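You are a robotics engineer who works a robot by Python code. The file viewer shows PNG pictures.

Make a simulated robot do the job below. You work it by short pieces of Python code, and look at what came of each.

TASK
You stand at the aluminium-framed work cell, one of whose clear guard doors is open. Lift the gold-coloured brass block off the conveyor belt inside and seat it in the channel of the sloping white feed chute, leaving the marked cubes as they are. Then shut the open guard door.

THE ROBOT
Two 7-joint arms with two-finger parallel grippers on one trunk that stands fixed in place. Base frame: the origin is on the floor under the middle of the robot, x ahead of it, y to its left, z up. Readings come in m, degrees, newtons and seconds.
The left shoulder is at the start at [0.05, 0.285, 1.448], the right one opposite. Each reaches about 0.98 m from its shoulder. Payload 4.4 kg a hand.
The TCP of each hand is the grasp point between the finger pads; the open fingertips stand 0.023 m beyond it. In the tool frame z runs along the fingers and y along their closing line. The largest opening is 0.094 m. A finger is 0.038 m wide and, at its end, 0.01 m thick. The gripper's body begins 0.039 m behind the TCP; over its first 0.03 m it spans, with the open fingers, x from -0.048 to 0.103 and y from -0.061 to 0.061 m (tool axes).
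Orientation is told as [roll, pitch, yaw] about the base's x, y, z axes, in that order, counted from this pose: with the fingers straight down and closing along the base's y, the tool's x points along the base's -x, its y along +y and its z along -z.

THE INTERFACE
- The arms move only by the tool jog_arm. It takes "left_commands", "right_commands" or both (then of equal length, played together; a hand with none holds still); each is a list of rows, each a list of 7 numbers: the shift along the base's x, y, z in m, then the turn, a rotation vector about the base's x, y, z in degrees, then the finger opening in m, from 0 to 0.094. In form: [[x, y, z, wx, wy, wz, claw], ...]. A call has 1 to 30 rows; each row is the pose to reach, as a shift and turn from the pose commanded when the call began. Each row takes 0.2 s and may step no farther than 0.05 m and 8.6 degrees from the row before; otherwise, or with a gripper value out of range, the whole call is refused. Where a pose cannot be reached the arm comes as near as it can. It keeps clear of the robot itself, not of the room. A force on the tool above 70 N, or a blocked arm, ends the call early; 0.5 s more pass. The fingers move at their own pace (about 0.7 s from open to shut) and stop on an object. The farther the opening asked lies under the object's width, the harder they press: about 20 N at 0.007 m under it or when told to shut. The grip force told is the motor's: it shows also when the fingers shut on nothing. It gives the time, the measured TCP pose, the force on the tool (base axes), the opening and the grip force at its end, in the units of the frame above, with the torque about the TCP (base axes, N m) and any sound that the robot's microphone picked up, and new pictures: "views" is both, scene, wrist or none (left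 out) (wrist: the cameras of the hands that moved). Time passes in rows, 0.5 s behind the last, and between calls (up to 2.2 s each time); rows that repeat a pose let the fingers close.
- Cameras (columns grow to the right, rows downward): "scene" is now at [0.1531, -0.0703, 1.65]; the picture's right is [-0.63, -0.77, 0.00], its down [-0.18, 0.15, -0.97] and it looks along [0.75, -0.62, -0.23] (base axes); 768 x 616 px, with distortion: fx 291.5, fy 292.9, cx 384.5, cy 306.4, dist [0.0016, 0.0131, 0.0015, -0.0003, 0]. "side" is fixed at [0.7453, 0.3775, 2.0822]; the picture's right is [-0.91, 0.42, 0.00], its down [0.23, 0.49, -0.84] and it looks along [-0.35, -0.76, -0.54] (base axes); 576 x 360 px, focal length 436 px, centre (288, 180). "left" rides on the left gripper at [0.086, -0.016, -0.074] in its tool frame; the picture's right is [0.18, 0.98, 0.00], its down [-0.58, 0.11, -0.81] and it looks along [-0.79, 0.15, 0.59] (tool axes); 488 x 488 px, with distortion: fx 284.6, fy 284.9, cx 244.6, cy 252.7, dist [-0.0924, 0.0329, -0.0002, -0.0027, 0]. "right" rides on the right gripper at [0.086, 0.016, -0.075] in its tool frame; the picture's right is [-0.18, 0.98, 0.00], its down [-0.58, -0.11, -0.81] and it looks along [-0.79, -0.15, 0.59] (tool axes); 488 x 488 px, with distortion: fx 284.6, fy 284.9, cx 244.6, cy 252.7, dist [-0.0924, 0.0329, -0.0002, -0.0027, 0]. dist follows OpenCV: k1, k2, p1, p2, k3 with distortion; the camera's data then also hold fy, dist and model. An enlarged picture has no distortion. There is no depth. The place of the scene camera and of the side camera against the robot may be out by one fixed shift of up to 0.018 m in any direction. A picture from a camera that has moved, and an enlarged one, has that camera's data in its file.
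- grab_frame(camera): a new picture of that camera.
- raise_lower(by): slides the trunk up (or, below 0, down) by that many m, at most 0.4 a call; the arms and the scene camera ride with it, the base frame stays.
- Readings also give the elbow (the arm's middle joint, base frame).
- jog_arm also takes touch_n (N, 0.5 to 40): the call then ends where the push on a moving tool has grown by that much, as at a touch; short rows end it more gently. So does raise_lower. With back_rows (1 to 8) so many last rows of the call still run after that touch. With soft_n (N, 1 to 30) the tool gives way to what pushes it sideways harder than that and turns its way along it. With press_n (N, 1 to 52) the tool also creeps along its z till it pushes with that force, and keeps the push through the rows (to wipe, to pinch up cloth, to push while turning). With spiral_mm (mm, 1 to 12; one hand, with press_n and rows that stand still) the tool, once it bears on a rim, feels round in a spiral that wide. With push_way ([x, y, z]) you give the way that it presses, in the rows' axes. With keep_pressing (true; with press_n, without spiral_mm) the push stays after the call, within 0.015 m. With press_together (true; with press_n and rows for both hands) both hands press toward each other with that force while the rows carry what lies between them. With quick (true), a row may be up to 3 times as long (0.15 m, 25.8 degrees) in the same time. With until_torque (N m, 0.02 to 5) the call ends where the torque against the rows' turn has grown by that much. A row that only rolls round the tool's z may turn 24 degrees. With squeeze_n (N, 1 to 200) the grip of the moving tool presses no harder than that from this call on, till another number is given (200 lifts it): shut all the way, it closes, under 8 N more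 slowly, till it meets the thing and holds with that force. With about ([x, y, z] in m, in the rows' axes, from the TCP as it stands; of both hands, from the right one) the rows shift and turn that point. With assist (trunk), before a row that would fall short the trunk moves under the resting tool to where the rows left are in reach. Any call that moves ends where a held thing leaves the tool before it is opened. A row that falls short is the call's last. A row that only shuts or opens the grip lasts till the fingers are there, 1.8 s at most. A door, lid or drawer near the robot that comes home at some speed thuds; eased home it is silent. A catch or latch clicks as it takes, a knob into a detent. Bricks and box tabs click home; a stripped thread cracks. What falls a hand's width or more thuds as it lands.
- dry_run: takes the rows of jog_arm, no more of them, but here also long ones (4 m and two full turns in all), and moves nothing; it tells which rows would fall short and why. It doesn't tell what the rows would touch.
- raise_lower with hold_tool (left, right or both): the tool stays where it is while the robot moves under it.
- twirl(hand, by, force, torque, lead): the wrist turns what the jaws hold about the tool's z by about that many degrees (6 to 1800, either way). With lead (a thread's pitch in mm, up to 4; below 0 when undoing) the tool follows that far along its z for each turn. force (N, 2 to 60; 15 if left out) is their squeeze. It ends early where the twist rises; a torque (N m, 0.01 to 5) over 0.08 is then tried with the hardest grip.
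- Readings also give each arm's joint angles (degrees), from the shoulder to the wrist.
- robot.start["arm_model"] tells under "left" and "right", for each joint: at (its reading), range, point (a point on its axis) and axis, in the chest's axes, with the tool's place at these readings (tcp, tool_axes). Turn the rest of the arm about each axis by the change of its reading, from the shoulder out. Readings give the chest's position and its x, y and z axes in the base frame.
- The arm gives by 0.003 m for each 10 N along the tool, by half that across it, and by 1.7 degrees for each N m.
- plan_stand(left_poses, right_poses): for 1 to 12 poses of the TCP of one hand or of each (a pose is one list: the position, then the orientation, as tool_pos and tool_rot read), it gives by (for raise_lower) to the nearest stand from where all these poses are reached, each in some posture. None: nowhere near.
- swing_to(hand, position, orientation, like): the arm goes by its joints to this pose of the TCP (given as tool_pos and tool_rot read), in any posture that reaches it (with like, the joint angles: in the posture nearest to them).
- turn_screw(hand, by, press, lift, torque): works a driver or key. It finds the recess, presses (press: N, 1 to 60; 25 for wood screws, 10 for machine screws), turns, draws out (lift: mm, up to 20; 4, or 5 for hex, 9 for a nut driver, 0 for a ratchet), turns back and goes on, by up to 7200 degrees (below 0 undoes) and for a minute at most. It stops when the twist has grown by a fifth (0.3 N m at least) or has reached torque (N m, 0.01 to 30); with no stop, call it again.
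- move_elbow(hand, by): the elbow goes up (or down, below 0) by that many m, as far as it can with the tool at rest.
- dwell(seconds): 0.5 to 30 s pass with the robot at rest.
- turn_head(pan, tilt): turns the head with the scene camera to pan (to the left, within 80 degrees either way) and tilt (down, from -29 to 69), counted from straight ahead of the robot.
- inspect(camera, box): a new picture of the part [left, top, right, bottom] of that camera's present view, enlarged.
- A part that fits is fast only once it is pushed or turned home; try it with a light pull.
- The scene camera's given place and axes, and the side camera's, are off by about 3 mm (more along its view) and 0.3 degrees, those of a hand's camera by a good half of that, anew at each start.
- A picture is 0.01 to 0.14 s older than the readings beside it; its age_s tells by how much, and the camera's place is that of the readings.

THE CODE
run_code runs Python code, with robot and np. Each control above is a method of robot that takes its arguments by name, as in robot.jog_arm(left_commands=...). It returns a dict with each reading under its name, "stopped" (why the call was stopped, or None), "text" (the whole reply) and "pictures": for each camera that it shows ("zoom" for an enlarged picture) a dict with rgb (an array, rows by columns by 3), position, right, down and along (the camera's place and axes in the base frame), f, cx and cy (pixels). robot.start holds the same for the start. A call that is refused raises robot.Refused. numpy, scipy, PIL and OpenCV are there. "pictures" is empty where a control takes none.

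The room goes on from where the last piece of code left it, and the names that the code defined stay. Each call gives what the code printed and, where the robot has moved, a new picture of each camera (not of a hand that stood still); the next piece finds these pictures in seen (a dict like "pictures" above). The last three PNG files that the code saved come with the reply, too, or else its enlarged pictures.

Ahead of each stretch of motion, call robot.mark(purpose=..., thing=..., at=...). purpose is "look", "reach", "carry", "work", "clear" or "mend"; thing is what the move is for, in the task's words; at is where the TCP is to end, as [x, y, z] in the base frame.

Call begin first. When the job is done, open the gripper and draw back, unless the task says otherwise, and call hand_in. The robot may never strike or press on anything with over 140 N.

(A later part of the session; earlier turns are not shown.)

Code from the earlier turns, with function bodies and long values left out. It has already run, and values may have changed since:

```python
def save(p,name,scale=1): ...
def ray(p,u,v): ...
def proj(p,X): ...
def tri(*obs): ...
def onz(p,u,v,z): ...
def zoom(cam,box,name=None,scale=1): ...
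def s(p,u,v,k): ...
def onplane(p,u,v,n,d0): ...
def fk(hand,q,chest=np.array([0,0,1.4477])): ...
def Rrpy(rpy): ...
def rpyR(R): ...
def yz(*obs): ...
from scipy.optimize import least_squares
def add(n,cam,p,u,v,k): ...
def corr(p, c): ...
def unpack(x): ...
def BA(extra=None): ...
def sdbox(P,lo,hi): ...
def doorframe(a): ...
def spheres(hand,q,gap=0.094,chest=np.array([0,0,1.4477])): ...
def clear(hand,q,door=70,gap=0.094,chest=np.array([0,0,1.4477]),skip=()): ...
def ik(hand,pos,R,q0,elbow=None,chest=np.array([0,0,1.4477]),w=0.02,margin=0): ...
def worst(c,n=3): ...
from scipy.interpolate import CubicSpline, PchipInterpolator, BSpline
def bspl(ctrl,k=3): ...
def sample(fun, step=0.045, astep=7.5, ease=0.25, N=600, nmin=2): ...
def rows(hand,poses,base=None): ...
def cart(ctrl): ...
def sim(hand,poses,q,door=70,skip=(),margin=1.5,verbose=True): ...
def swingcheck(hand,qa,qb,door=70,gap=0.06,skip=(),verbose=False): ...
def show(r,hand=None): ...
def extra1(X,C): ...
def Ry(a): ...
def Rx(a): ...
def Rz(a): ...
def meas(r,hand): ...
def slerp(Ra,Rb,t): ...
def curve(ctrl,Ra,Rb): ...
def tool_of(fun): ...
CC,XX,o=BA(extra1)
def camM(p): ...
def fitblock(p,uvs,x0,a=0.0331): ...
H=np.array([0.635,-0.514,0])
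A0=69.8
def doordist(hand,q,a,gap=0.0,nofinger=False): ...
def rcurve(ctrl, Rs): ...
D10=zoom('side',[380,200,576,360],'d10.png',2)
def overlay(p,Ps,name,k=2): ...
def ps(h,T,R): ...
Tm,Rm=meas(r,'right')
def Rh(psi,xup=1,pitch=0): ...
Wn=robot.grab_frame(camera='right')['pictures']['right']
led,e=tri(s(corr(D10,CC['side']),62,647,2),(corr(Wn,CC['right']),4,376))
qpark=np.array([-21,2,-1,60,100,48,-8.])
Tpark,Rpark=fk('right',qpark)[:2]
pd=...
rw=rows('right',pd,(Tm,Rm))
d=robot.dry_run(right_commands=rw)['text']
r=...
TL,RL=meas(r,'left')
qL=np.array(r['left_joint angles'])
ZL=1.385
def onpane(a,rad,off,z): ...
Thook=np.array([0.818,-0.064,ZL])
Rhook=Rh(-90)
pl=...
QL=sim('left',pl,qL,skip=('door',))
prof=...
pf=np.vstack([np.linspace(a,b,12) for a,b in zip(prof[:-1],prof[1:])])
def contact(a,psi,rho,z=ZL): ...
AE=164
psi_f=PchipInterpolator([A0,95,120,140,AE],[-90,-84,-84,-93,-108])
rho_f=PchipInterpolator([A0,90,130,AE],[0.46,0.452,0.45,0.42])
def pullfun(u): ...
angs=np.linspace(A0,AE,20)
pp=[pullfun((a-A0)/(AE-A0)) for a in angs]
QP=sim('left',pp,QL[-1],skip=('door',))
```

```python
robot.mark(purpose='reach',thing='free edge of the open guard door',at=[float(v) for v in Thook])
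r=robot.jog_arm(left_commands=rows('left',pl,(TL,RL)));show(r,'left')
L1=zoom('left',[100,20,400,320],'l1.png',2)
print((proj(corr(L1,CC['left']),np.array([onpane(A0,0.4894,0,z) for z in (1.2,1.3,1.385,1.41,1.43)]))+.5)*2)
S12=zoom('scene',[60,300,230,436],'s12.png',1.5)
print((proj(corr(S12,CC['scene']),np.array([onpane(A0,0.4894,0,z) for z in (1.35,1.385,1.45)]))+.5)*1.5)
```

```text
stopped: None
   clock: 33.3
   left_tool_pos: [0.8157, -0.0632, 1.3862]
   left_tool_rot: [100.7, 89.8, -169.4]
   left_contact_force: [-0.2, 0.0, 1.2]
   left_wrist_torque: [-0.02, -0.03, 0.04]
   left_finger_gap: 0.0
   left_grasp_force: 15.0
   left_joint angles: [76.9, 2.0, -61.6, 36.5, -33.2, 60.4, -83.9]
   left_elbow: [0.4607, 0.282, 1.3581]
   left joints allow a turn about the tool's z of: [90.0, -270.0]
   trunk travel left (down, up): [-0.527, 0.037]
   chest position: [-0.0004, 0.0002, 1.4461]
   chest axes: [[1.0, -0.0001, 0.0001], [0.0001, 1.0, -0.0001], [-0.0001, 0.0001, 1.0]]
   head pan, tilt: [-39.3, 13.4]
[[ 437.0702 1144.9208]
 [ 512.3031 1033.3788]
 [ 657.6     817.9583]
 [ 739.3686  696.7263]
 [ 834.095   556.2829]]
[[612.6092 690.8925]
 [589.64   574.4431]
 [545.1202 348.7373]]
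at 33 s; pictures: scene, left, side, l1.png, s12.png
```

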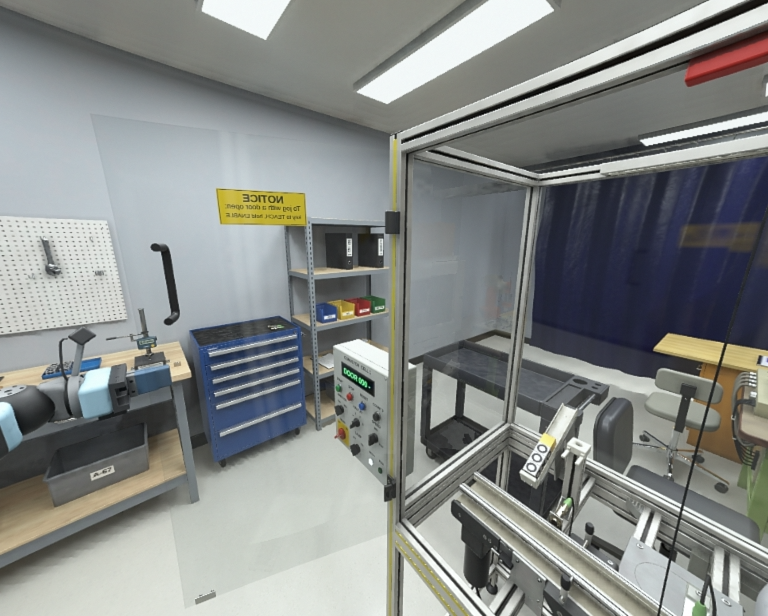

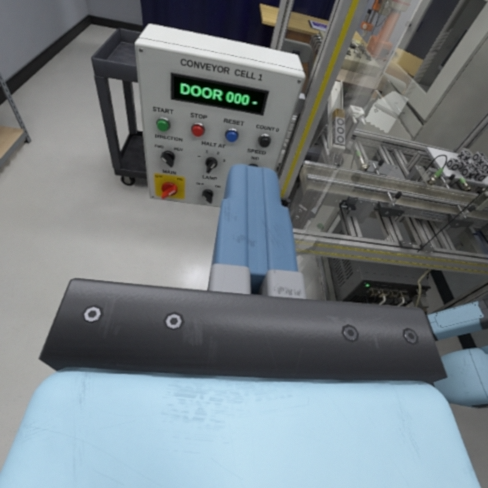

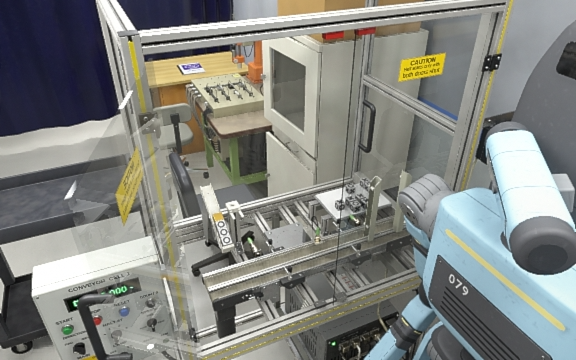

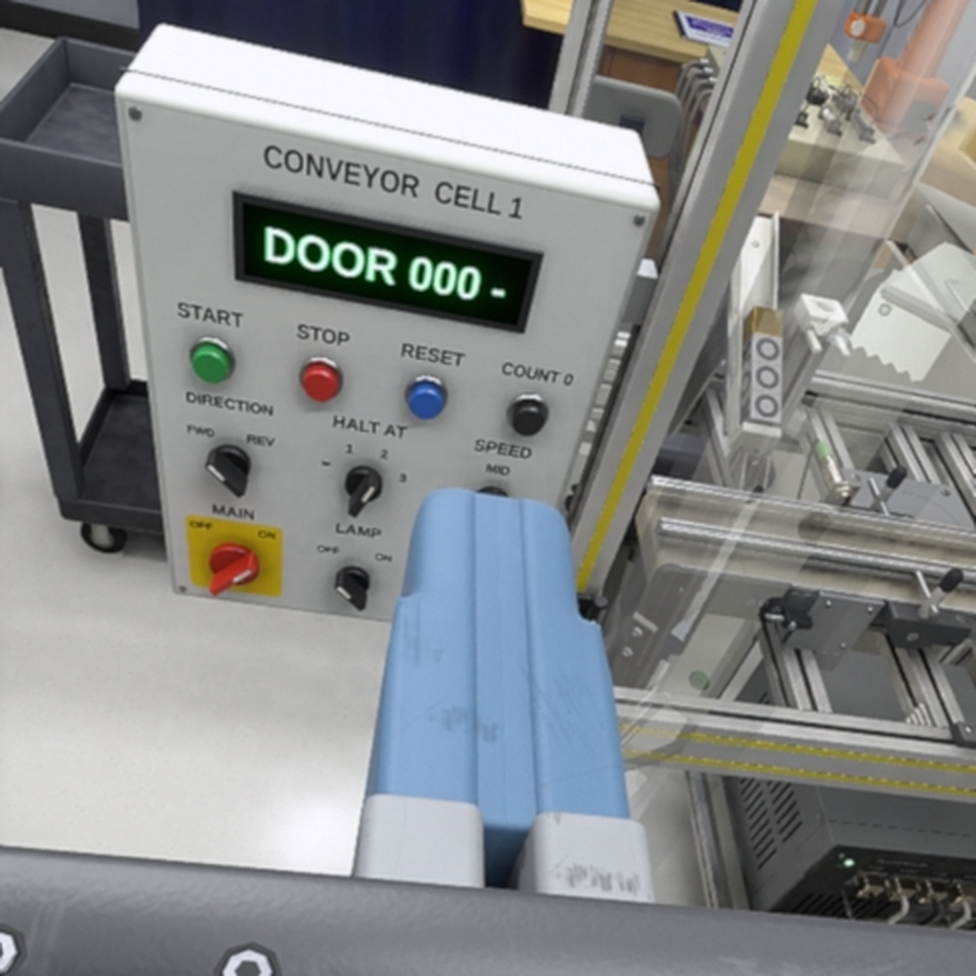

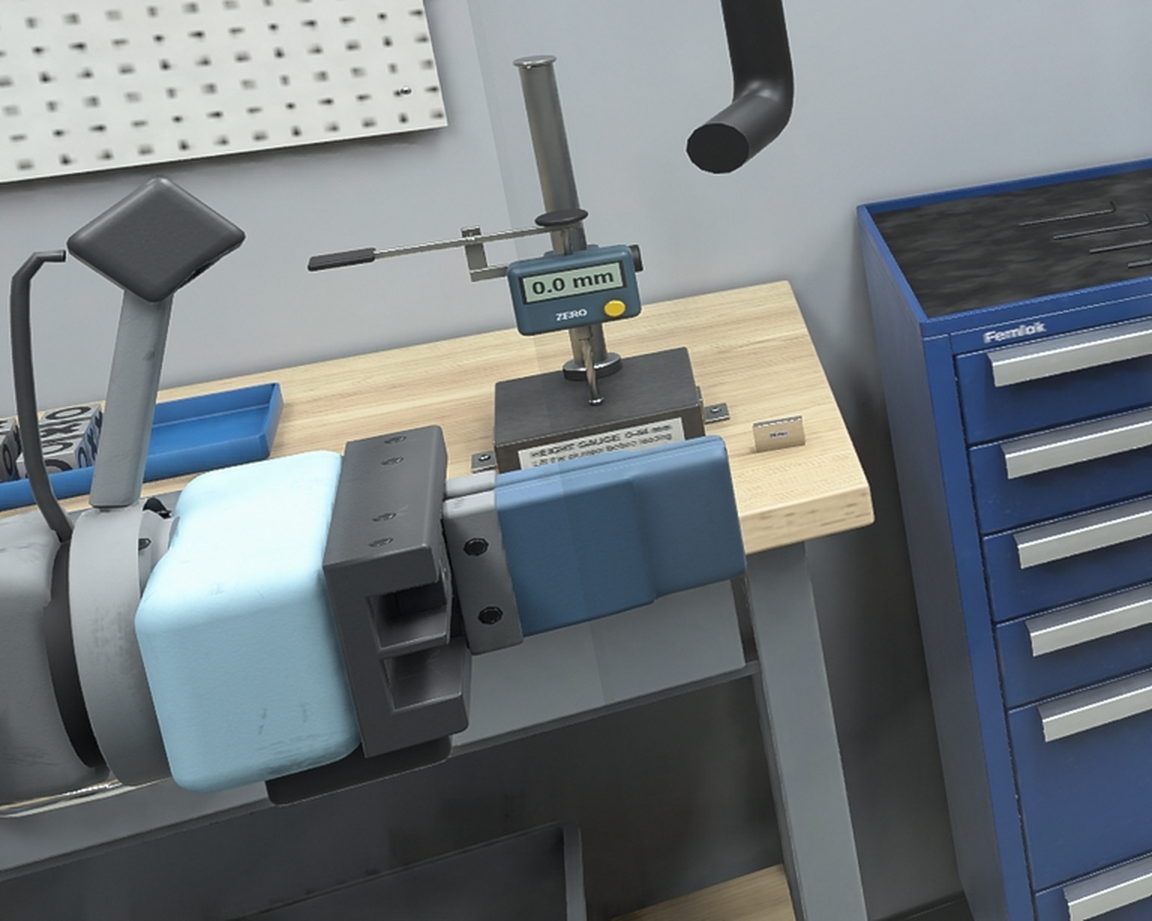

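```python
TL,RL=meas(r,'left')
n=30;w=np.minimum(1,np.minimum(np.arange(1,n+1)/5,np.arange(n,0,-1)/7));sfrac=np.cumsum(w)/w.sum()
Tc0=pullfun(0)[0];lead=np.linalg.norm(Tc0-TL);tot=lead+0.45*np.radians(AE-A0)
pp=[]
for sf in sfrac*tot:
    pp.append((TL+(Tc0-TL)*sf/lead,RL,0.0) if sf<lead else pullfun(min(1,(sf-lead)/(tot-lead))))
rw=rows('left',pp,(TL,RL));d=robot.dry_run(left_commands=rw)['text'];print(d)
if d.startswith('every'):
    robot.mark(purpose='work',thing='open guard door, swung toward shut',at=[float(v) for v in pp[-1][0]])
    r=robot.jog_arm(left_commands=rw);show(r)
```

```text
every row is in reach
stopped: None
   clock: 39.6
   left_tool_pos: [0.2352, -0.3865, 1.3836]
   left_tool_rot: [18.1, 89.8, 90.1]
   left_contact_force: [0.3, -0.5, 0.0]
   left_wrist_torque: [0.0, -0.01, -0.01]
   left_finger_gap: 0.0
   left_grasp_force: 14.8
   left_joint angles: [86.1, -18.5, -96.5, 97.0, -34.6, -9.1, -59.3]
   left_elbow: [0.4412, 0.1333, 1.4211]
   right_tool_pos: [0.2091, -0.4208, 0.6312]
   right_tool_rot: [42.9, -36.8, -122.2]
   right_contact_force: [0.8, 0.3, 0.2]
   right_wrist_torque: [0.0, 0.03, -0.01]
   right_finger_gap: 0.0
   right_grasp_force: 13.2
   right_joint angles: [-21.2, 2.7, -2.0, 60.2, 101.0, 48.1, -7.7]
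   right_elbow: [-0.0831, -0.3034, 1.0503]
   left joints allow a turn about the tool's z of: [160.0, -230.0]
   trunk travel left (down, up): [-0.527, 0.037]
   chest position: [0.0002, -0.0006, 1.4486]
   chest axes: [[1.0, 0.0, 0.0], [0.0, 1.0, 0.0001], [0.0, -0.0001, 1.0]]
   head pan, tilt: [-39.3, 13.4]
at 40 s; pictures: scene, left, side
```

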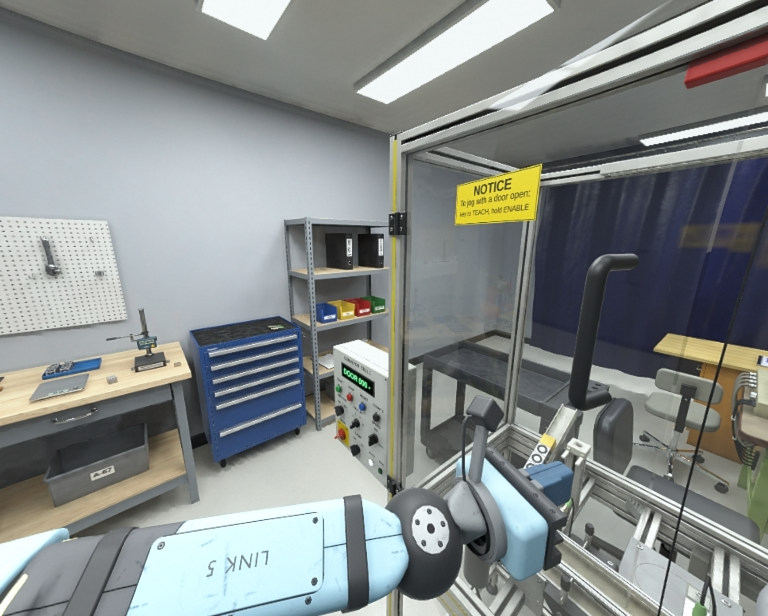

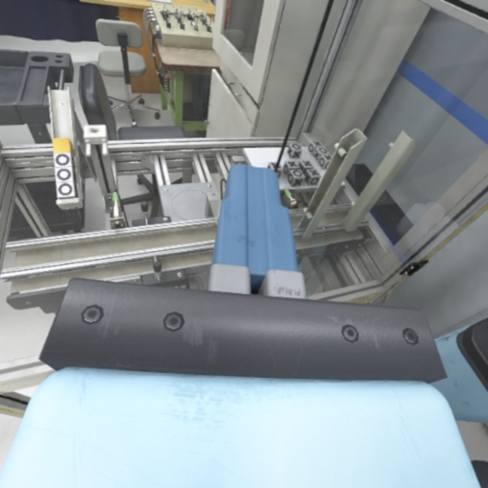

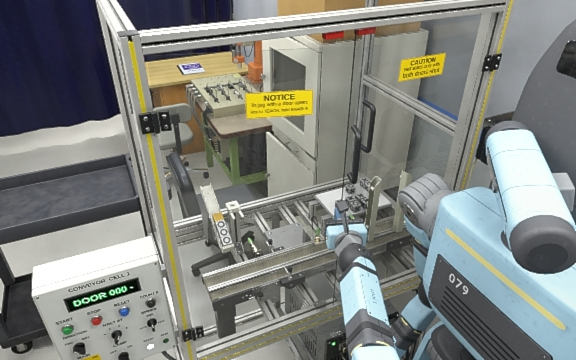

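```python
def doorangle(p,uv,rad,z,off=0):
    o=least_squares(lambda a:proj(p,onpane(a[0],rad,off,z))[0]-np.array(uv),[170.]);return o.x[0].round(2),o.fun.round(1)
sc1=corr(seen['scene'],CC['scene'])
print(doorangle(sc1,(542,163),0.3428,1.7302),doorangle(sc1,(632,261),0.4427,1.6307),doorangle(sc1,(604,396),0.4427,1.5017))
TL,RL=meas(r,'left');TR,RR=meas(r,'right');qR=np.array(r['right_joint angles']);qL=np.array(r['left_joint angles'])
def Rp(psi,pitch=0):
    z=np.array([np.cos(np.radians(psi))*np.cos(np.radians(pitch)),np.sin(np.radians(psi))*np.cos(np.radians(pitch)),-np.sin(np.radians(pitch))])
    x=np.array([-np.sin(np.radians(psi)),np.cos(np.radians(psi)),0]);return np.array([x,np.cross(z,x),z]).T
ZR=1.0
Rpre_=Rp(-52,8);Tpre_=np.array([0.365,-0.398,ZR])
pr=sample(rcurve([[*TR,0],[0.30,-0.385,0.77,0],[0.355,-0.375,0.90,0],[*Tpre_,0]],[RR,slerp(RR,Rp(-40,12),.5),Rp(-42,14),Rpre_]),step=0.044,N=100)
Q=sim('right',pr,qR,skip=('door',));print([doordist('right',q,164) for q in Q])
Rend=Rp(-75,4);Tend=np.array([0.335,-0.504,ZR])
ppush=sample(rcurve([[*Tpre_,0],[0.342,-0.45,ZR,0],[*Tend,0]],[Rpre_,slerp(Rpre_,Rend,.6),Rend]),step=0.02,N=100)
Q2=sim('right',ppush,Q[-1],skip=('door',));print([doordist('right',q,180,nofinger=True) for q in Q2])
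print(robot.dry_run(right_commands=rows('right',pr+ppush,(TR,RR)))['text'])
D13=zoom('side',[270,260,390,335],'d13.png',2)
```

```text
(np.float64(164.03), array([-0.1,  0.6])) (np.float64(164.84), array([0., 0.])) (np.float64(164.28), array([-0.4, -1.2]))
1 [ 0.216 -0.418  0.642] [-22.   3.  -2.  63. 101.  48.  -8.] 0.0 0.0 [-0.09 -0.3   1.05] [('base', (0.078, 'finger')), ('chandle', (0.122, 'upper'))]
2 [ 0.231 -0.413  0.665] [-24.   2.  -2.  68. 101.  48.  -7.] 0.0 0.0 [-0.1  -0.3   1.06] [('base', (0.084, 'finger')), ('chandle', (0.122, 'upper'))]
3 [ 0.251 -0.405  0.699] [-26.   3.  -3.  75. 101.  47.  -6.] 0.0 0.0 [-0.11 -0.3   1.06] [('base', (0.091, 'finger')), ('chandle', (0.122, 'upper'))]
4 [ 0.271 -0.399  0.734] [-27.   3.  -3.  81. 100.  47.  -4.] 0.0 0.0 [-0.12 -0.3   1.07] [('base', (0.098, 'finger')), ('chandle', (0.122, 'upper'))]
5 [ 0.29  -0.393  0.77 ] [-28.   3.  -3.  87.  99.  47.  -2.] 0.0 0.0 [-0.13 -0.3   1.07] [('base', (0.103, 'finger')), ('chandle', (0.122, 'upper'))]
6 [ 0.307 -0.389  0.807] [-29.   3.  -4.  92.  98.  47.   0.] 0.0 0.0 [-0.14 -0.3   1.07] [('base', (0.107, 'finger')), ('chandle', (0.122, 'upper'))]
7 [ 0.323 -0.387  0.844] [-30.   3.  -4.  97.  97.  48.   2.] 0.0 0.0 [-0.14 -0.3   1.07] [('base', (0.11, 'finger')), ('chandle', (0.122, 'upper'))]
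8 [ 0.337 -0.386  0.882] [-30.   2.  -4. 102.  97.  48.   3.] 0.0 0.0 [-0.14 -0.3   1.07] [('base', (0.111, 'finger')), ('chandle', (0.122, 'upper'))]
9 [ 0.35  -0.387  0.921] [-30.   2.  -3. 106.  96.  49.   3.] 0.0 0.0 [-0.14 -0.3   1.07] [('base', (0.114, 'finger')), ('chandle', (0.122, 'upper'))]
10 [ 0.359 -0.391  0.96 ] [-29.   1.  -3. 110.  96.  51.   2.] 0.0 0.0 [-0.14 -0.29  1.07] [('chandle', (0.122, 'upper')), ('base', (0.125, 'finger'))]
11 [ 0.363 -0.395  0.987] [-29.   0.  -2. 113.  96.  52.  -0.] 0.0 0.0 [-0.13 -0.28  1.07] [('chandle', (0.122, 'upper')), ('base', (0.137, 'finger'))]
12 [ 0.365 -0.398  1.   ] [-28.  -0.  -2. 115.  96.  53.  -1.] 0.0 0.0 [-0.13 -0.28  1.07] [('chandle', (0.122, 'upper')), ('base', (0.144, 'finger'))]
[(0.069, 'fore'), (0.064, 'fore'), (0.057, 'fore'), (0.051, 'body'), (0.03, 'body'), (0.02, 'body'), (0.024, 'finger'), (0.025, 'finger'), (0.027, 'finger'), (0.026, 'finger'), (0.023, 'finger'), (0.02, 'finger')]
1 [ 0.363 -0.404  1.   ] [-28.  -1.  -1. 114.  96.  54.  -1.] 0.0 0.0 [-0.13 -0.28  1.07] [('chandle', (0.122, 'upper')), ('base', (0.14, 'finger'))]
2 [ 0.358 -0.415  1.   ] [-28.  -1.   0. 114.  95.  55.  -0.] 0.0 0.0 [-0.13 -0.28  1.07] [('chandle', (0.122, 'upper')), ('base', (0.133, 'finger'))]
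3 [ 0.352 -0.432  1.   ] [-27.  -2.   2. 113.  95.  58.   0.] 0.0 0.0 [-0.12 -0.27  1.07] [('chandle', (0.122, 'upper')), ('base', (0.123, 'finger'))]
4 [ 0.346 -0.45   1.   ] [-26.  -2.   4. 113.  95.  60.   1.] 0.0 0.0 [-0.12 -0.27  1.06] [('base', (0.114, 'finger')), ('chandle', (0.122, 'upper'))]
5 [ 0.342 -0.468  1.   ] [-26.  -2.   6. 112.  95.  61.   1.] 0.0 0.0 [-0.11 -0.27  1.06] [('base', (0.107, 'finger')), ('chandle', (0.122, 'upper'))]
6 [ 0.338 -0.486  1.   ] [-24.  -2.   9. 111.  95.  63.   2.] 0.0 0.0 [-0.11 -0.27  1.06] [('base', (0.103, 'finger')), ('chandle', (0.122, 'upper'))]
7 [ 0.336 -0.498  1.   ] [-24.  -2.  10. 110.  95.  64.   2.] 0.0 0.0 [-0.1  -0.27  1.06] [('base', (0.098, 'body')), ('chandle', (0.122, 'upper'))]
8 [ 0.335 -0.504  1.   ] [-23.  -2.  11. 110.  95.  64.   2.] 0.0 0.0 [-0.1  -0.27  1.05] [('base', (0.094, 'body')), ('chandle', (0.122, 'upper'))]
[(0.135, 'body'), (0.128, 'body'), (0.116, 'body'), (0.102, 'body'), (0.086, 'body'), (0.07, 'body'), (0.059, 'body'), (0.053, 'body')]
every row is in reach
at 40 s; pictures: scene, side, d13.png
```

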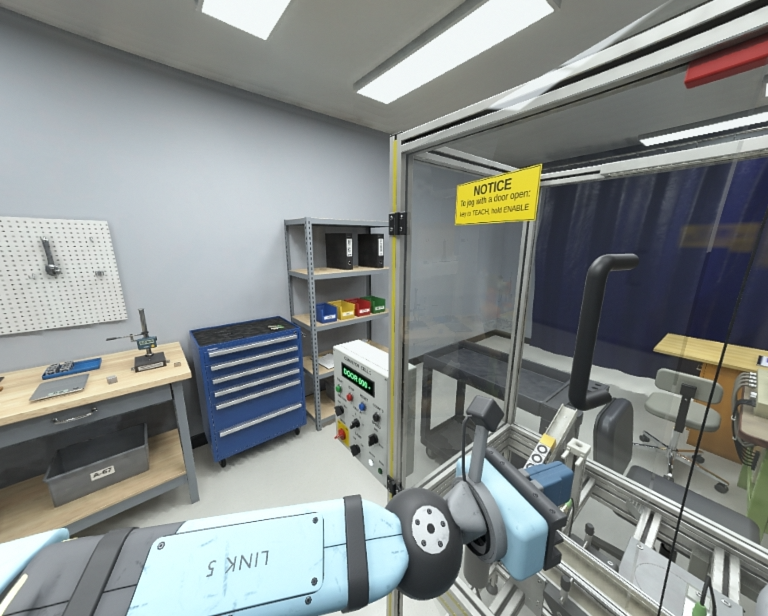

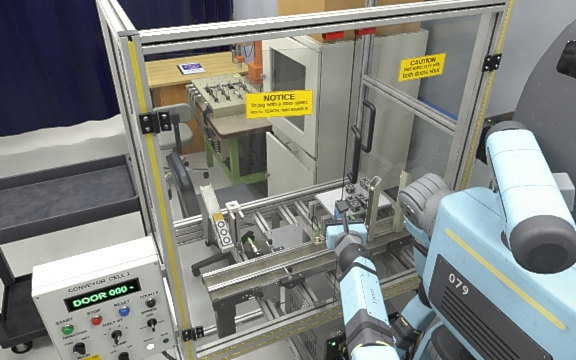

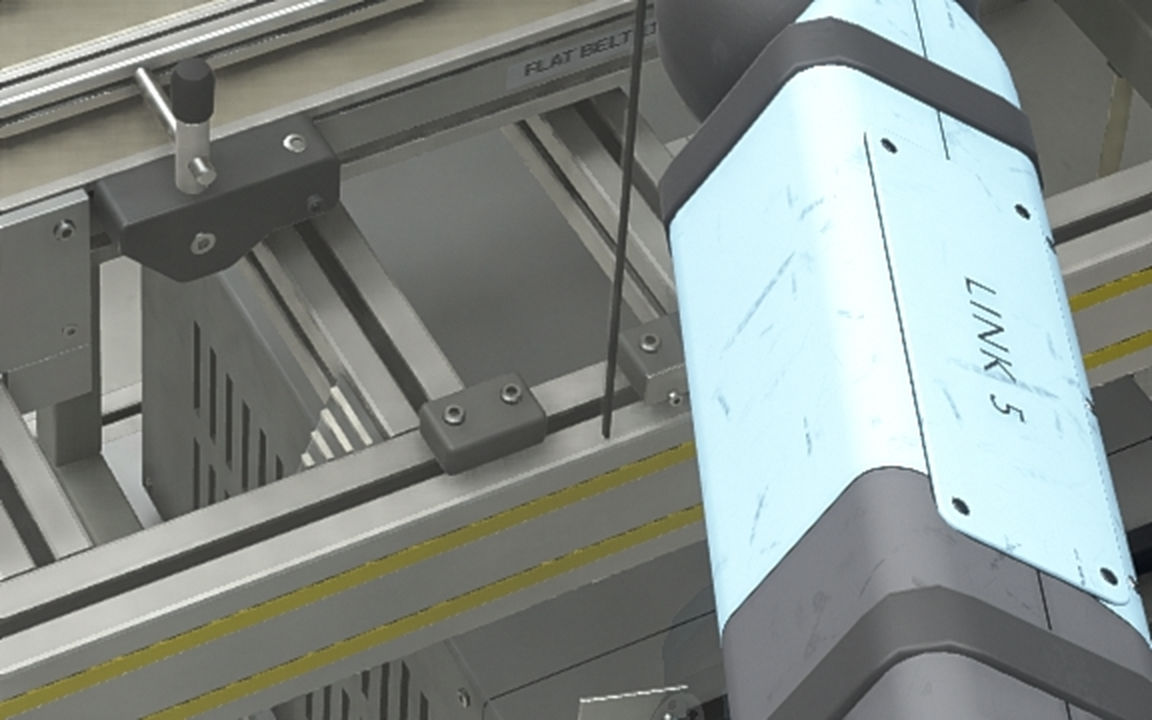

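```python
Rpre_=Rp(-54,8);Tpre_=np.array([0.36,-0.406,ZR])
pr=sample(rcurve([[*TR,0],[0.31,-0.365,0.76,0],[0.375,-0.35,0.90,0],[*Tpre_,0]],[RR,slerp(RR,Rp(-25,14),.65),Rp(-30,14),Rpre_]),step=0.044,N=100)
Q=sim('right',pr,qR,skip=('door',));dd=[doordist('right',q,164) for q in Q];print(dd)
TLb=np.array([0.33,-0.17,1.37])
plb=sample(rcurve([[*TL,0],[*(TL-RL[:,2]*0.07),0],[*TLb,0.094]],[RL,RL,RL]),step=0.044,N=100)
sim('left',plb,qL,door=164)
d1=robot.dry_run(left_commands=rows('left',plb,(TL,RL)))['text'];d2=robot.dry_run(right_commands=rows('right',pr,(TR,RR)))['text'];print(d1,d2)
if d1.startswith('every') and d2.startswith('every') and min(dd[:-2])[0]>0.018:
    robot.mark(purpose='clear',thing='left hand off the guard door',at=[float(v) for v in TLb])
    r=robot.jog_arm(left_commands=rows('left',plb,(TL,RL)));print(r['stopped'])
    robot.mark(purpose='reach',thing='outer face of the guard door',at=[float(v) for v in Tpre_])
    r=robot.jog_arm(right_commands=rows('right',pr,(TR,RR)));show(r)
```

```text
1 [ 0.217 -0.417  0.641] [-22.   3.  -2.  63. 101.  47.  -7.] 0.0 0.0 [-0.09 -0.3   1.05] [('base', (0.08, 'finger')), ('chandle', (0.122, 'upper'))]
2 [ 0.232 -0.409  0.661] [-24.   3.  -3.  68. 100.  46.  -6.] 0.0 0.0 [-0.1  -0.31  1.06] [('base', (0.088, 'finger')), ('chandle', (0.122, 'upper'))]
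3 [ 0.255 -0.397  0.694] [-26.   4.  -5.  74.  99.  44.  -3.] 0.0 0.0 [-0.12 -0.31  1.06] [('base', (0.1, 'finger')), ('chandle', (0.122, 'upper'))]
4 [ 0.277 -0.387  0.729] [-28.   5.  -6.  81.  98.  43.  -0.] 0.0 0.0 [-0.13 -0.32  1.07] [('base', (0.11, 'finger')), ('chandle', (0.122, 'upper'))]
5 [ 0.298 -0.379  0.765] [-29.   5.  -6.  86.  97.  42.   2.] 0.0 0.0 [-0.13 -0.32  1.07] [('base', (0.118, 'finger')), ('chandle', (0.122, 'upper'))]
6 [ 0.318 -0.373  0.803] [-29.   6.  -7.  92.  96.  42.   4.] 0.0 0.0 [-0.14 -0.33  1.07] [('chandle', (0.122, 'upper')), ('base', (0.124, 'finger'))]
7 [ 0.335 -0.371  0.843] [-30.   6.  -7.  97.  96.  43.   5.] 0.0 0.0 [-0.14 -0.33  1.08] [('chandle', (0.122, 'upper')), ('base', (0.126, 'finger'))]
8 [ 0.349 -0.372  0.883] [-30.   5.  -6. 102.  96.  44.   5.] 0.0 0.0 [-0.14 -0.32  1.08] [('chandle', (0.122, 'upper')), ('base', (0.125, 'finger'))]
9 [ 0.358 -0.378  0.925] [-30.   4.  -5. 107.  96.  46.   4.] 0.0 0.0 [-0.14 -0.31  1.07] [('chandle', (0.122, 'upper')), ('base', (0.123, 'finger'))]
10 [ 0.362 -0.39   0.966] [-29.   2.  -3. 111.  96.  50.   2.] 0.0 0.0 [-0.14 -0.3   1.07] [('chandle', (0.122, 'upper')), ('base', (0.128, 'finger'))]
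11 [ 0.361 -0.401  0.99 ] [-29.  -0.  -1. 114.  96.  53.  -0.] 0.0 0.0 [-0.13 -0.28  1.07] [('chandle', (0.122, 'upper')), ('base', (0.135, 'finger'))]
12 [ 0.36  -0.406  1.   ] [-28.  -1.  -1. 115.  96.  54.  -1.] 0.0 0.0 [-0.13 -0.28  1.07] [('chandle', (0.122, 'upper')), ('base', (0.138, 'finger'))]
[(0.07, 'fore'), (0.065, 'fore'), (0.058, 'fore'), (0.054, 'fore'), (0.038, 'body'), (0.027, 'body'), (0.031, 'body'), (0.035, 'body'), (0.037, 'body'), (0.028, 'finger'), (0.017, 'finger'), (0.011, 'finger')]
1 [ 0.239 -0.374  1.384] [ 86. -16. -97.  99. -35.  -9. -59.] 0.0 0.0 [0.45 0.15 1.42] [('door', (0.002, 'finger')), ('closed', (0.147, 'finger'))]
2 [ 0.249 -0.349  1.383] [ 86. -13. -97. 102. -35.  -9. -60.] 0.0 0.0 [0.45 0.17 1.42] [('door', (0.028, 'finger')), ('closed', (0.172, 'finger'))]
3 [ 0.264 -0.313  1.381] [ 85.  -7. -96. 107. -36.  -8. -60.] 0.0 0.0 [0.46 0.21 1.41] [('door', (0.067, 'finger')), ('closed', (0.21, 'finger'))]
4 [ 0.28  -0.277  1.379] [ 84.  -2. -96. 111. -37.  -6. -60.] 0.0 0.0 [0.47 0.25 1.4 ] [('door', (0.106, 'finger')), ('chandle', (0.245, 'finger'))]
5 [ 0.296 -0.241  1.376] [ 82.   4. -95. 114. -38.  -3. -61.] 0.0 0.0 [0.47 0.29 1.39] [('door', (0.145, 'finger')), ('chandle', (0.279, 'finger'))]
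6 [ 0.313 -0.205  1.373] [ 80.  10. -93. 117. -39.   1. -62.] 0.0 0.0 [0.46 0.34 1.38] [('door', (0.183, 'finger')), ('chandle', (0.315, 'finger'))]
7 [ 0.324 -0.182  1.371] [ 78.  14. -91. 118. -39.   4. -63.] 0.0 0.0 [0.45 0.36 1.36] [('door', (0.209, 'finger')), ('chandle', (0.339, 'finger'))]
8 [ 0.33 -0.17  1.37] [ 77.  16. -91. 119. -39.   6. -63.] 0.0 0.0 [0.45 0.38 1.36] [('door', (0.222, 'finger')), ('chandle', (0.351, 'finger'))]
every row is in reach every row is in reach
None
stopped: None
   clock: 44.6
   left_tool_pos: [0.3307, -0.1711, 1.371]
   left_tool_rot: [-23.9, 89.6, 48.4]
   left_contact_force: [0.1, -0.2, 0.1]
   left_wrist_torque: [0.02, 0.01, 0.02]
   left_finger_gap: 0.0937
   left_grasp_force: 0.0
   left_joint angles: [77.9, 15.3, -90.7, 118.5, -40.0, 5.3, -62.2]
   left_elbow: [0.4502, 0.3785, 1.3607]
   right_tool_pos: [0.3594, -0.4061, 0.999]
   right_tool_rot: [81.8, 0.0, -143.9]
   right_contact_force: [-0.1, 0.8, 0.6]
   right_wrist_torque: [-0.03, 0.0, -0.03]
   right_finger_gap: 0.0
   right_grasp_force: 13.8
   right_joint angles: [-28.6, -1.1, -0.5, 114.9, 96.2, 53.7, -1.4]
   right_elbow: [-0.134, -0.2801, 1.069]
   right joints allow a turn about the tool's z of: [90.0, -170.0]
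   trunk travel left (down, up): [-0.527, 0.037]
   chest position: [-0.0011, -0.0006, 1.4482]
   chest axes: [[1.0, 0.0, 0.0001], [0.0, 1.0, 0.0], [-0.0001, 0.0, 1.0]]
   head pan, tilt: [-39.3, 13.4]
at 45 s; pictures: scene, right, left, side
```

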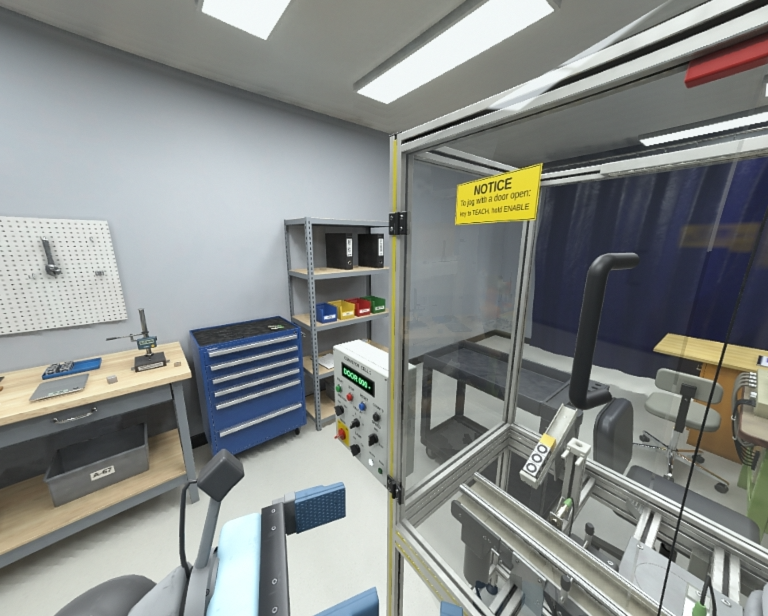

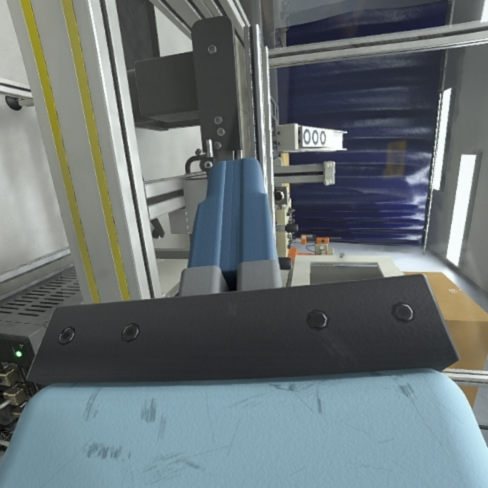

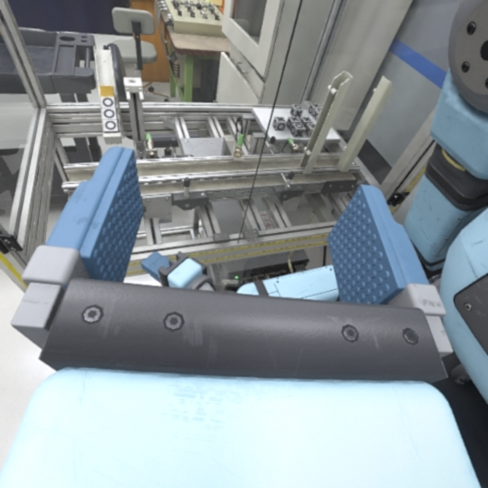

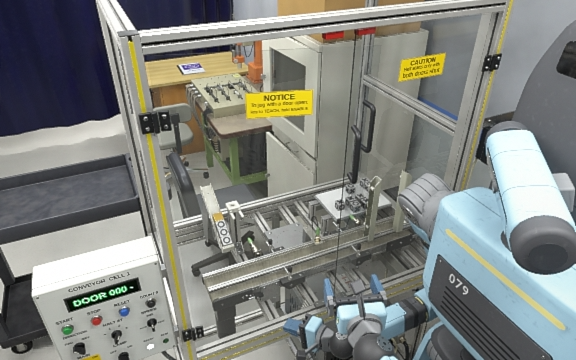

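```python
TR,RR=meas(r,'right');Rend=Rp(-70,4)
ys=list(np.linspace(TR[1],-0.491,18)[1:])+[-0.494,-0.4965,-0.4985,-0.5005,-0.5025,-0.5045,-0.5065]
pu=[]
for y in ys:
    fr=min(1,(y-TR[1])/(-0.491-TR[1]));pu.append((np.array([TR[0]+(0.356-TR[0])*fr,y,TR[2]-0.002*fr]),slerp(RR,Rend,fr),0.0))
rw=rows('right',pu,(TR,RR));d=robot.dry_run(right_commands=rw)['text'];print(d)
if d.startswith('every'):
    robot.mark(purpose='work',thing='guard door, pushed shut',at=[0.356,-0.499,0.997])
    r=robot.jog_arm(right_commands=rw,touch_n=10);show(r,'right')
    S14=zoom('scene',[320,330,420,410],'s14.png',1)
    D14=zoom('side',[280,270,376,330],'d14.png',2)
    S15=zoom('scene',[560,230,768,400],'s15.png',1.5)
```

```text
every row is in reach
stopped: stopped in row 22 (right hand): the force on the tool changed by as much as was asked; the commanded pose now lies on the row's line, as far along as the tool got
   clock: 49.5
   right_tool_pos: [0.3555, -0.4947, 0.9981]
   right_tool_rot: [86.3, -0.3, -159.9]
   right_contact_force: [-1.2, 2.8, -1.8]
   right_wrist_torque: [0.0, -0.01, -0.02]
   right_finger_gap: 0.0
   right_grasp_force: 13.8
   right_joint angles: [-22.5, -1.0, 9.1, 109.1, 95.1, 60.9, 1.3]
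   right_elbow: [-0.0903, -0.2803, 1.0506]
   right joints allow a turn about the tool's z of: [130.0, -200.0]
   trunk travel left (down, up): [-0.526, 0.037]
   chest position: [-0.0005, 0.0003, 1.447]
   chest axes: [[1.0, 0.0, 0.0], [0.0, 1.0, -0.0005], [0.0, 0.0005, 1.0]]
   head pan, tilt: [-39.3, 13.4]
   heard: click
   stopped in row 22 (right hand): the force on the tool changed by as much as was asked; the commanded pose now lies on the row's line, as far along as the tool got
at 50 s; pictures: scene, right, left, side, s14.png, d14.png, s15.png
```

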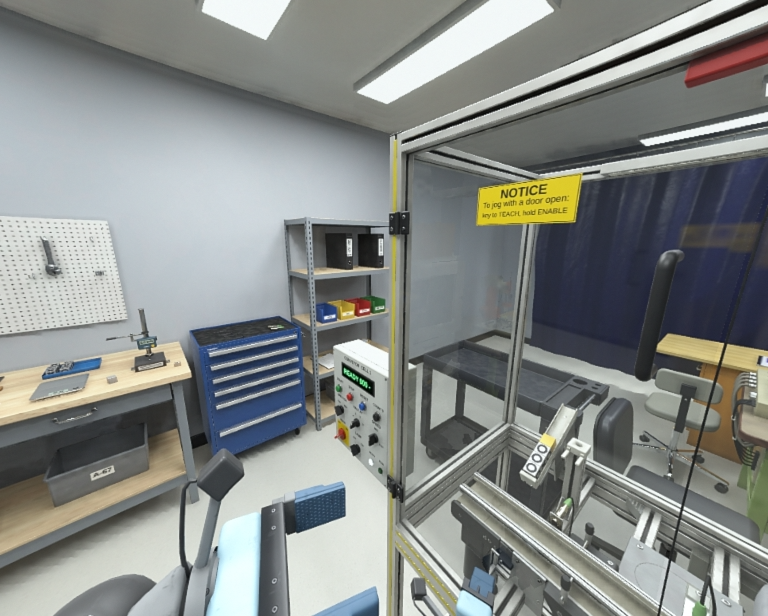

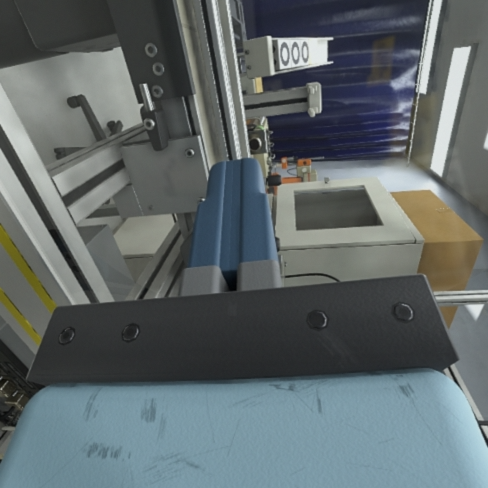

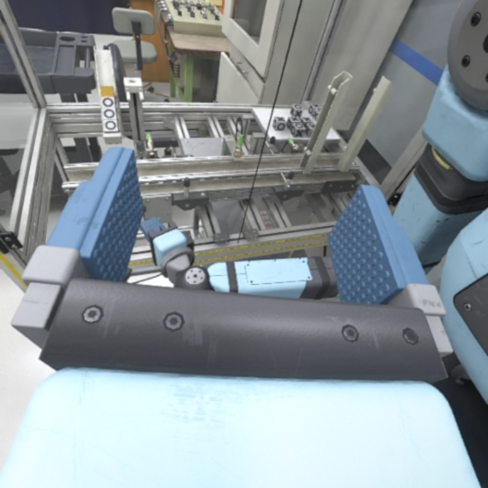

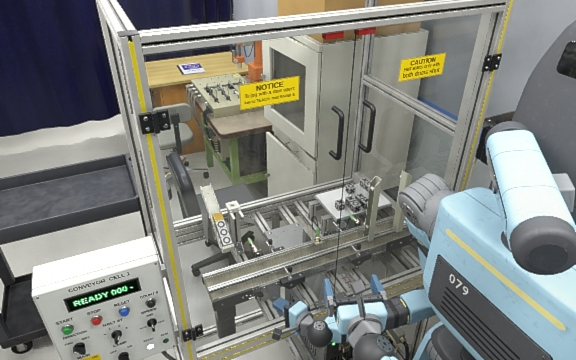

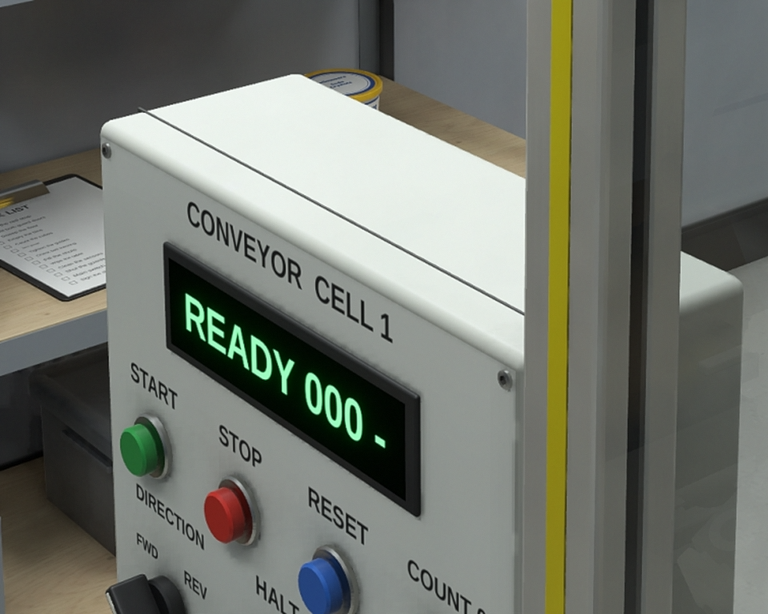

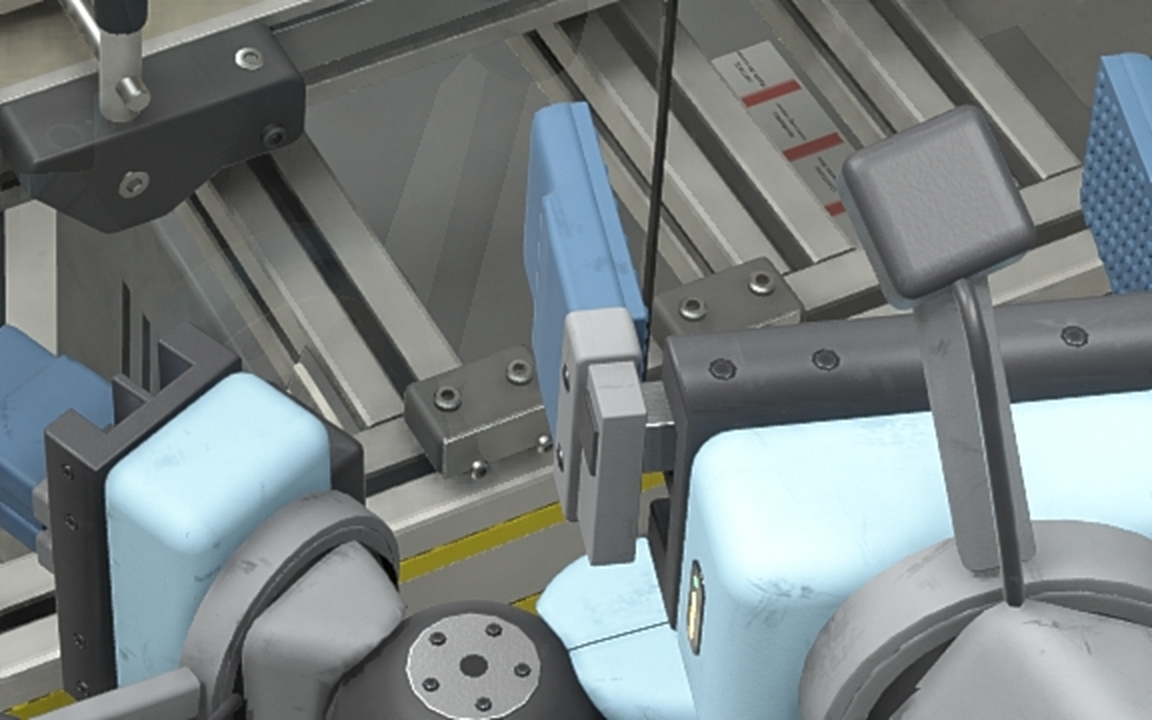

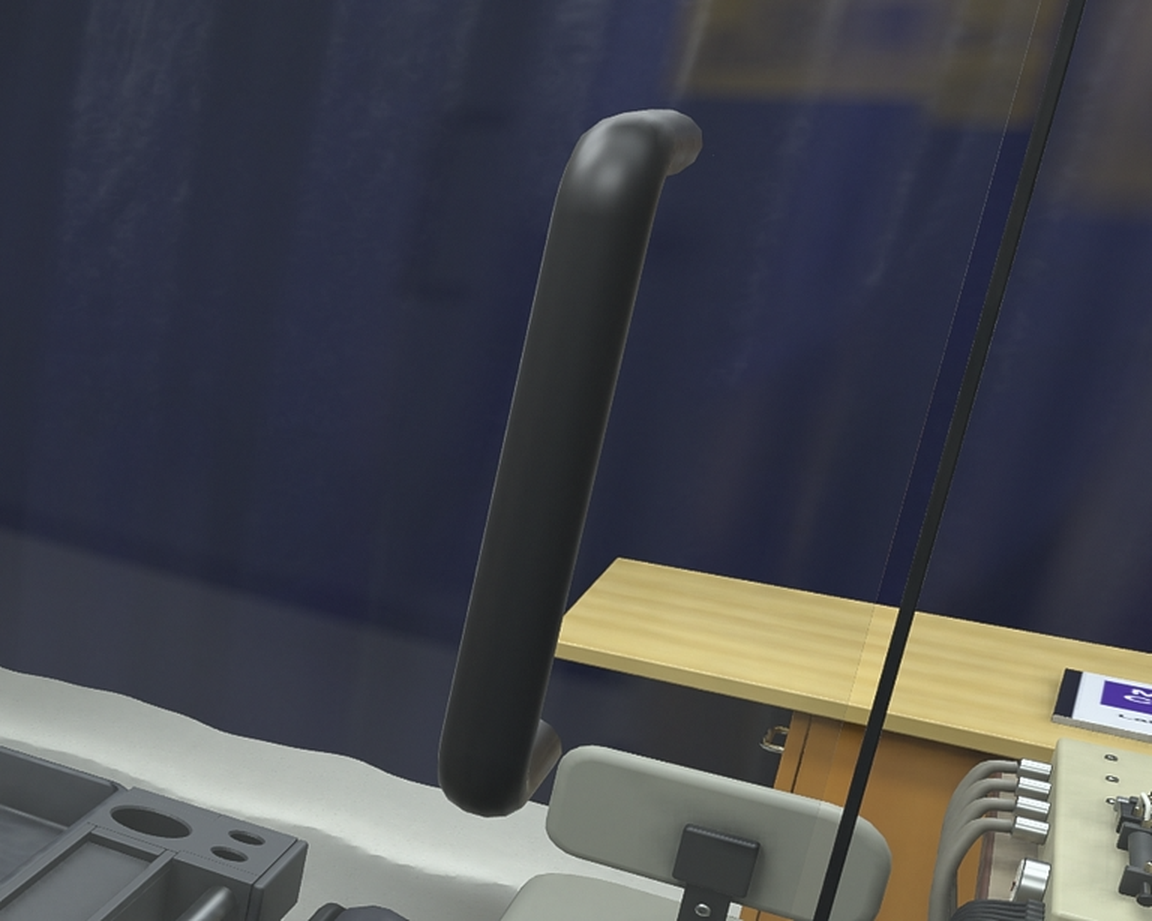

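```python
TR,RR=meas(r,'right');TRb=np.array([0.385,-0.375,1.0])
pb=sample(rcurve([[*TR,0],[*(TR+[0,0.05,0]),0.02],[*TRb,0.094]],[RR,slerp(RR,Rp(-42,6),.3),Rp(-42,6)]),step=0.035,N=100)
rw=rows('right',pb,(TR,RR));d=robot.dry_run(right_commands=rw)['text'];print(d)
if d.startswith('every'):
    robot.mark(purpose='clear',thing='right hand off the shut guard door',at=[float(v) for v in TRb])
    r=robot.jog_arm(right_commands=rw);show(r,'right')
    S16=zoom('scene',[440,380,640,580],'s16.png',1.5)
    D16=zoom('side',[300,160,400,222],'d16.png',2)
    D17=zoom('side',[20,240,212,360],'d17.png',2)
    print(doordist('right',np.array(r['right_joint angles']),180,0.094))
```

```text
every row is in reach
stopped: None
   clock: 51.1
   right_tool_pos: [0.386, -0.3761, 1.0004]
   right_tool_rot: [84.0, 0.4, -132.5]
   right_contact_force: [-0.7, -0.4, 0.1]
   right_wrist_torque: [0.01, -0.03, 0.0]
   right_finger_gap: 0.0936
   right_grasp_force: 0.2
   right_joint angles: [-27.9, 2.7, -4.5, 113.8, 94.5, 47.5, 0.6]
   right_elbow: [-0.1292, -0.3028, 1.0655]
   right joints allow a turn about the tool's z of: [170.0, -180.0]
   trunk travel left (down, up): [-0.526, 0.037]
   chest position: [-0.0006, -0.0002, 1.4474]
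   chest axes: [[1.0, 0.0, 0.0], [0.0, 1.0, -0.0001], [0.0, 0.0001, 1.0]]
   head pan, tilt: [-39.3, 13.4]
(0.117, 'finger')
at 51 s; pictures: scene, right, left, side, s16.png, d16.png, d17.png
```

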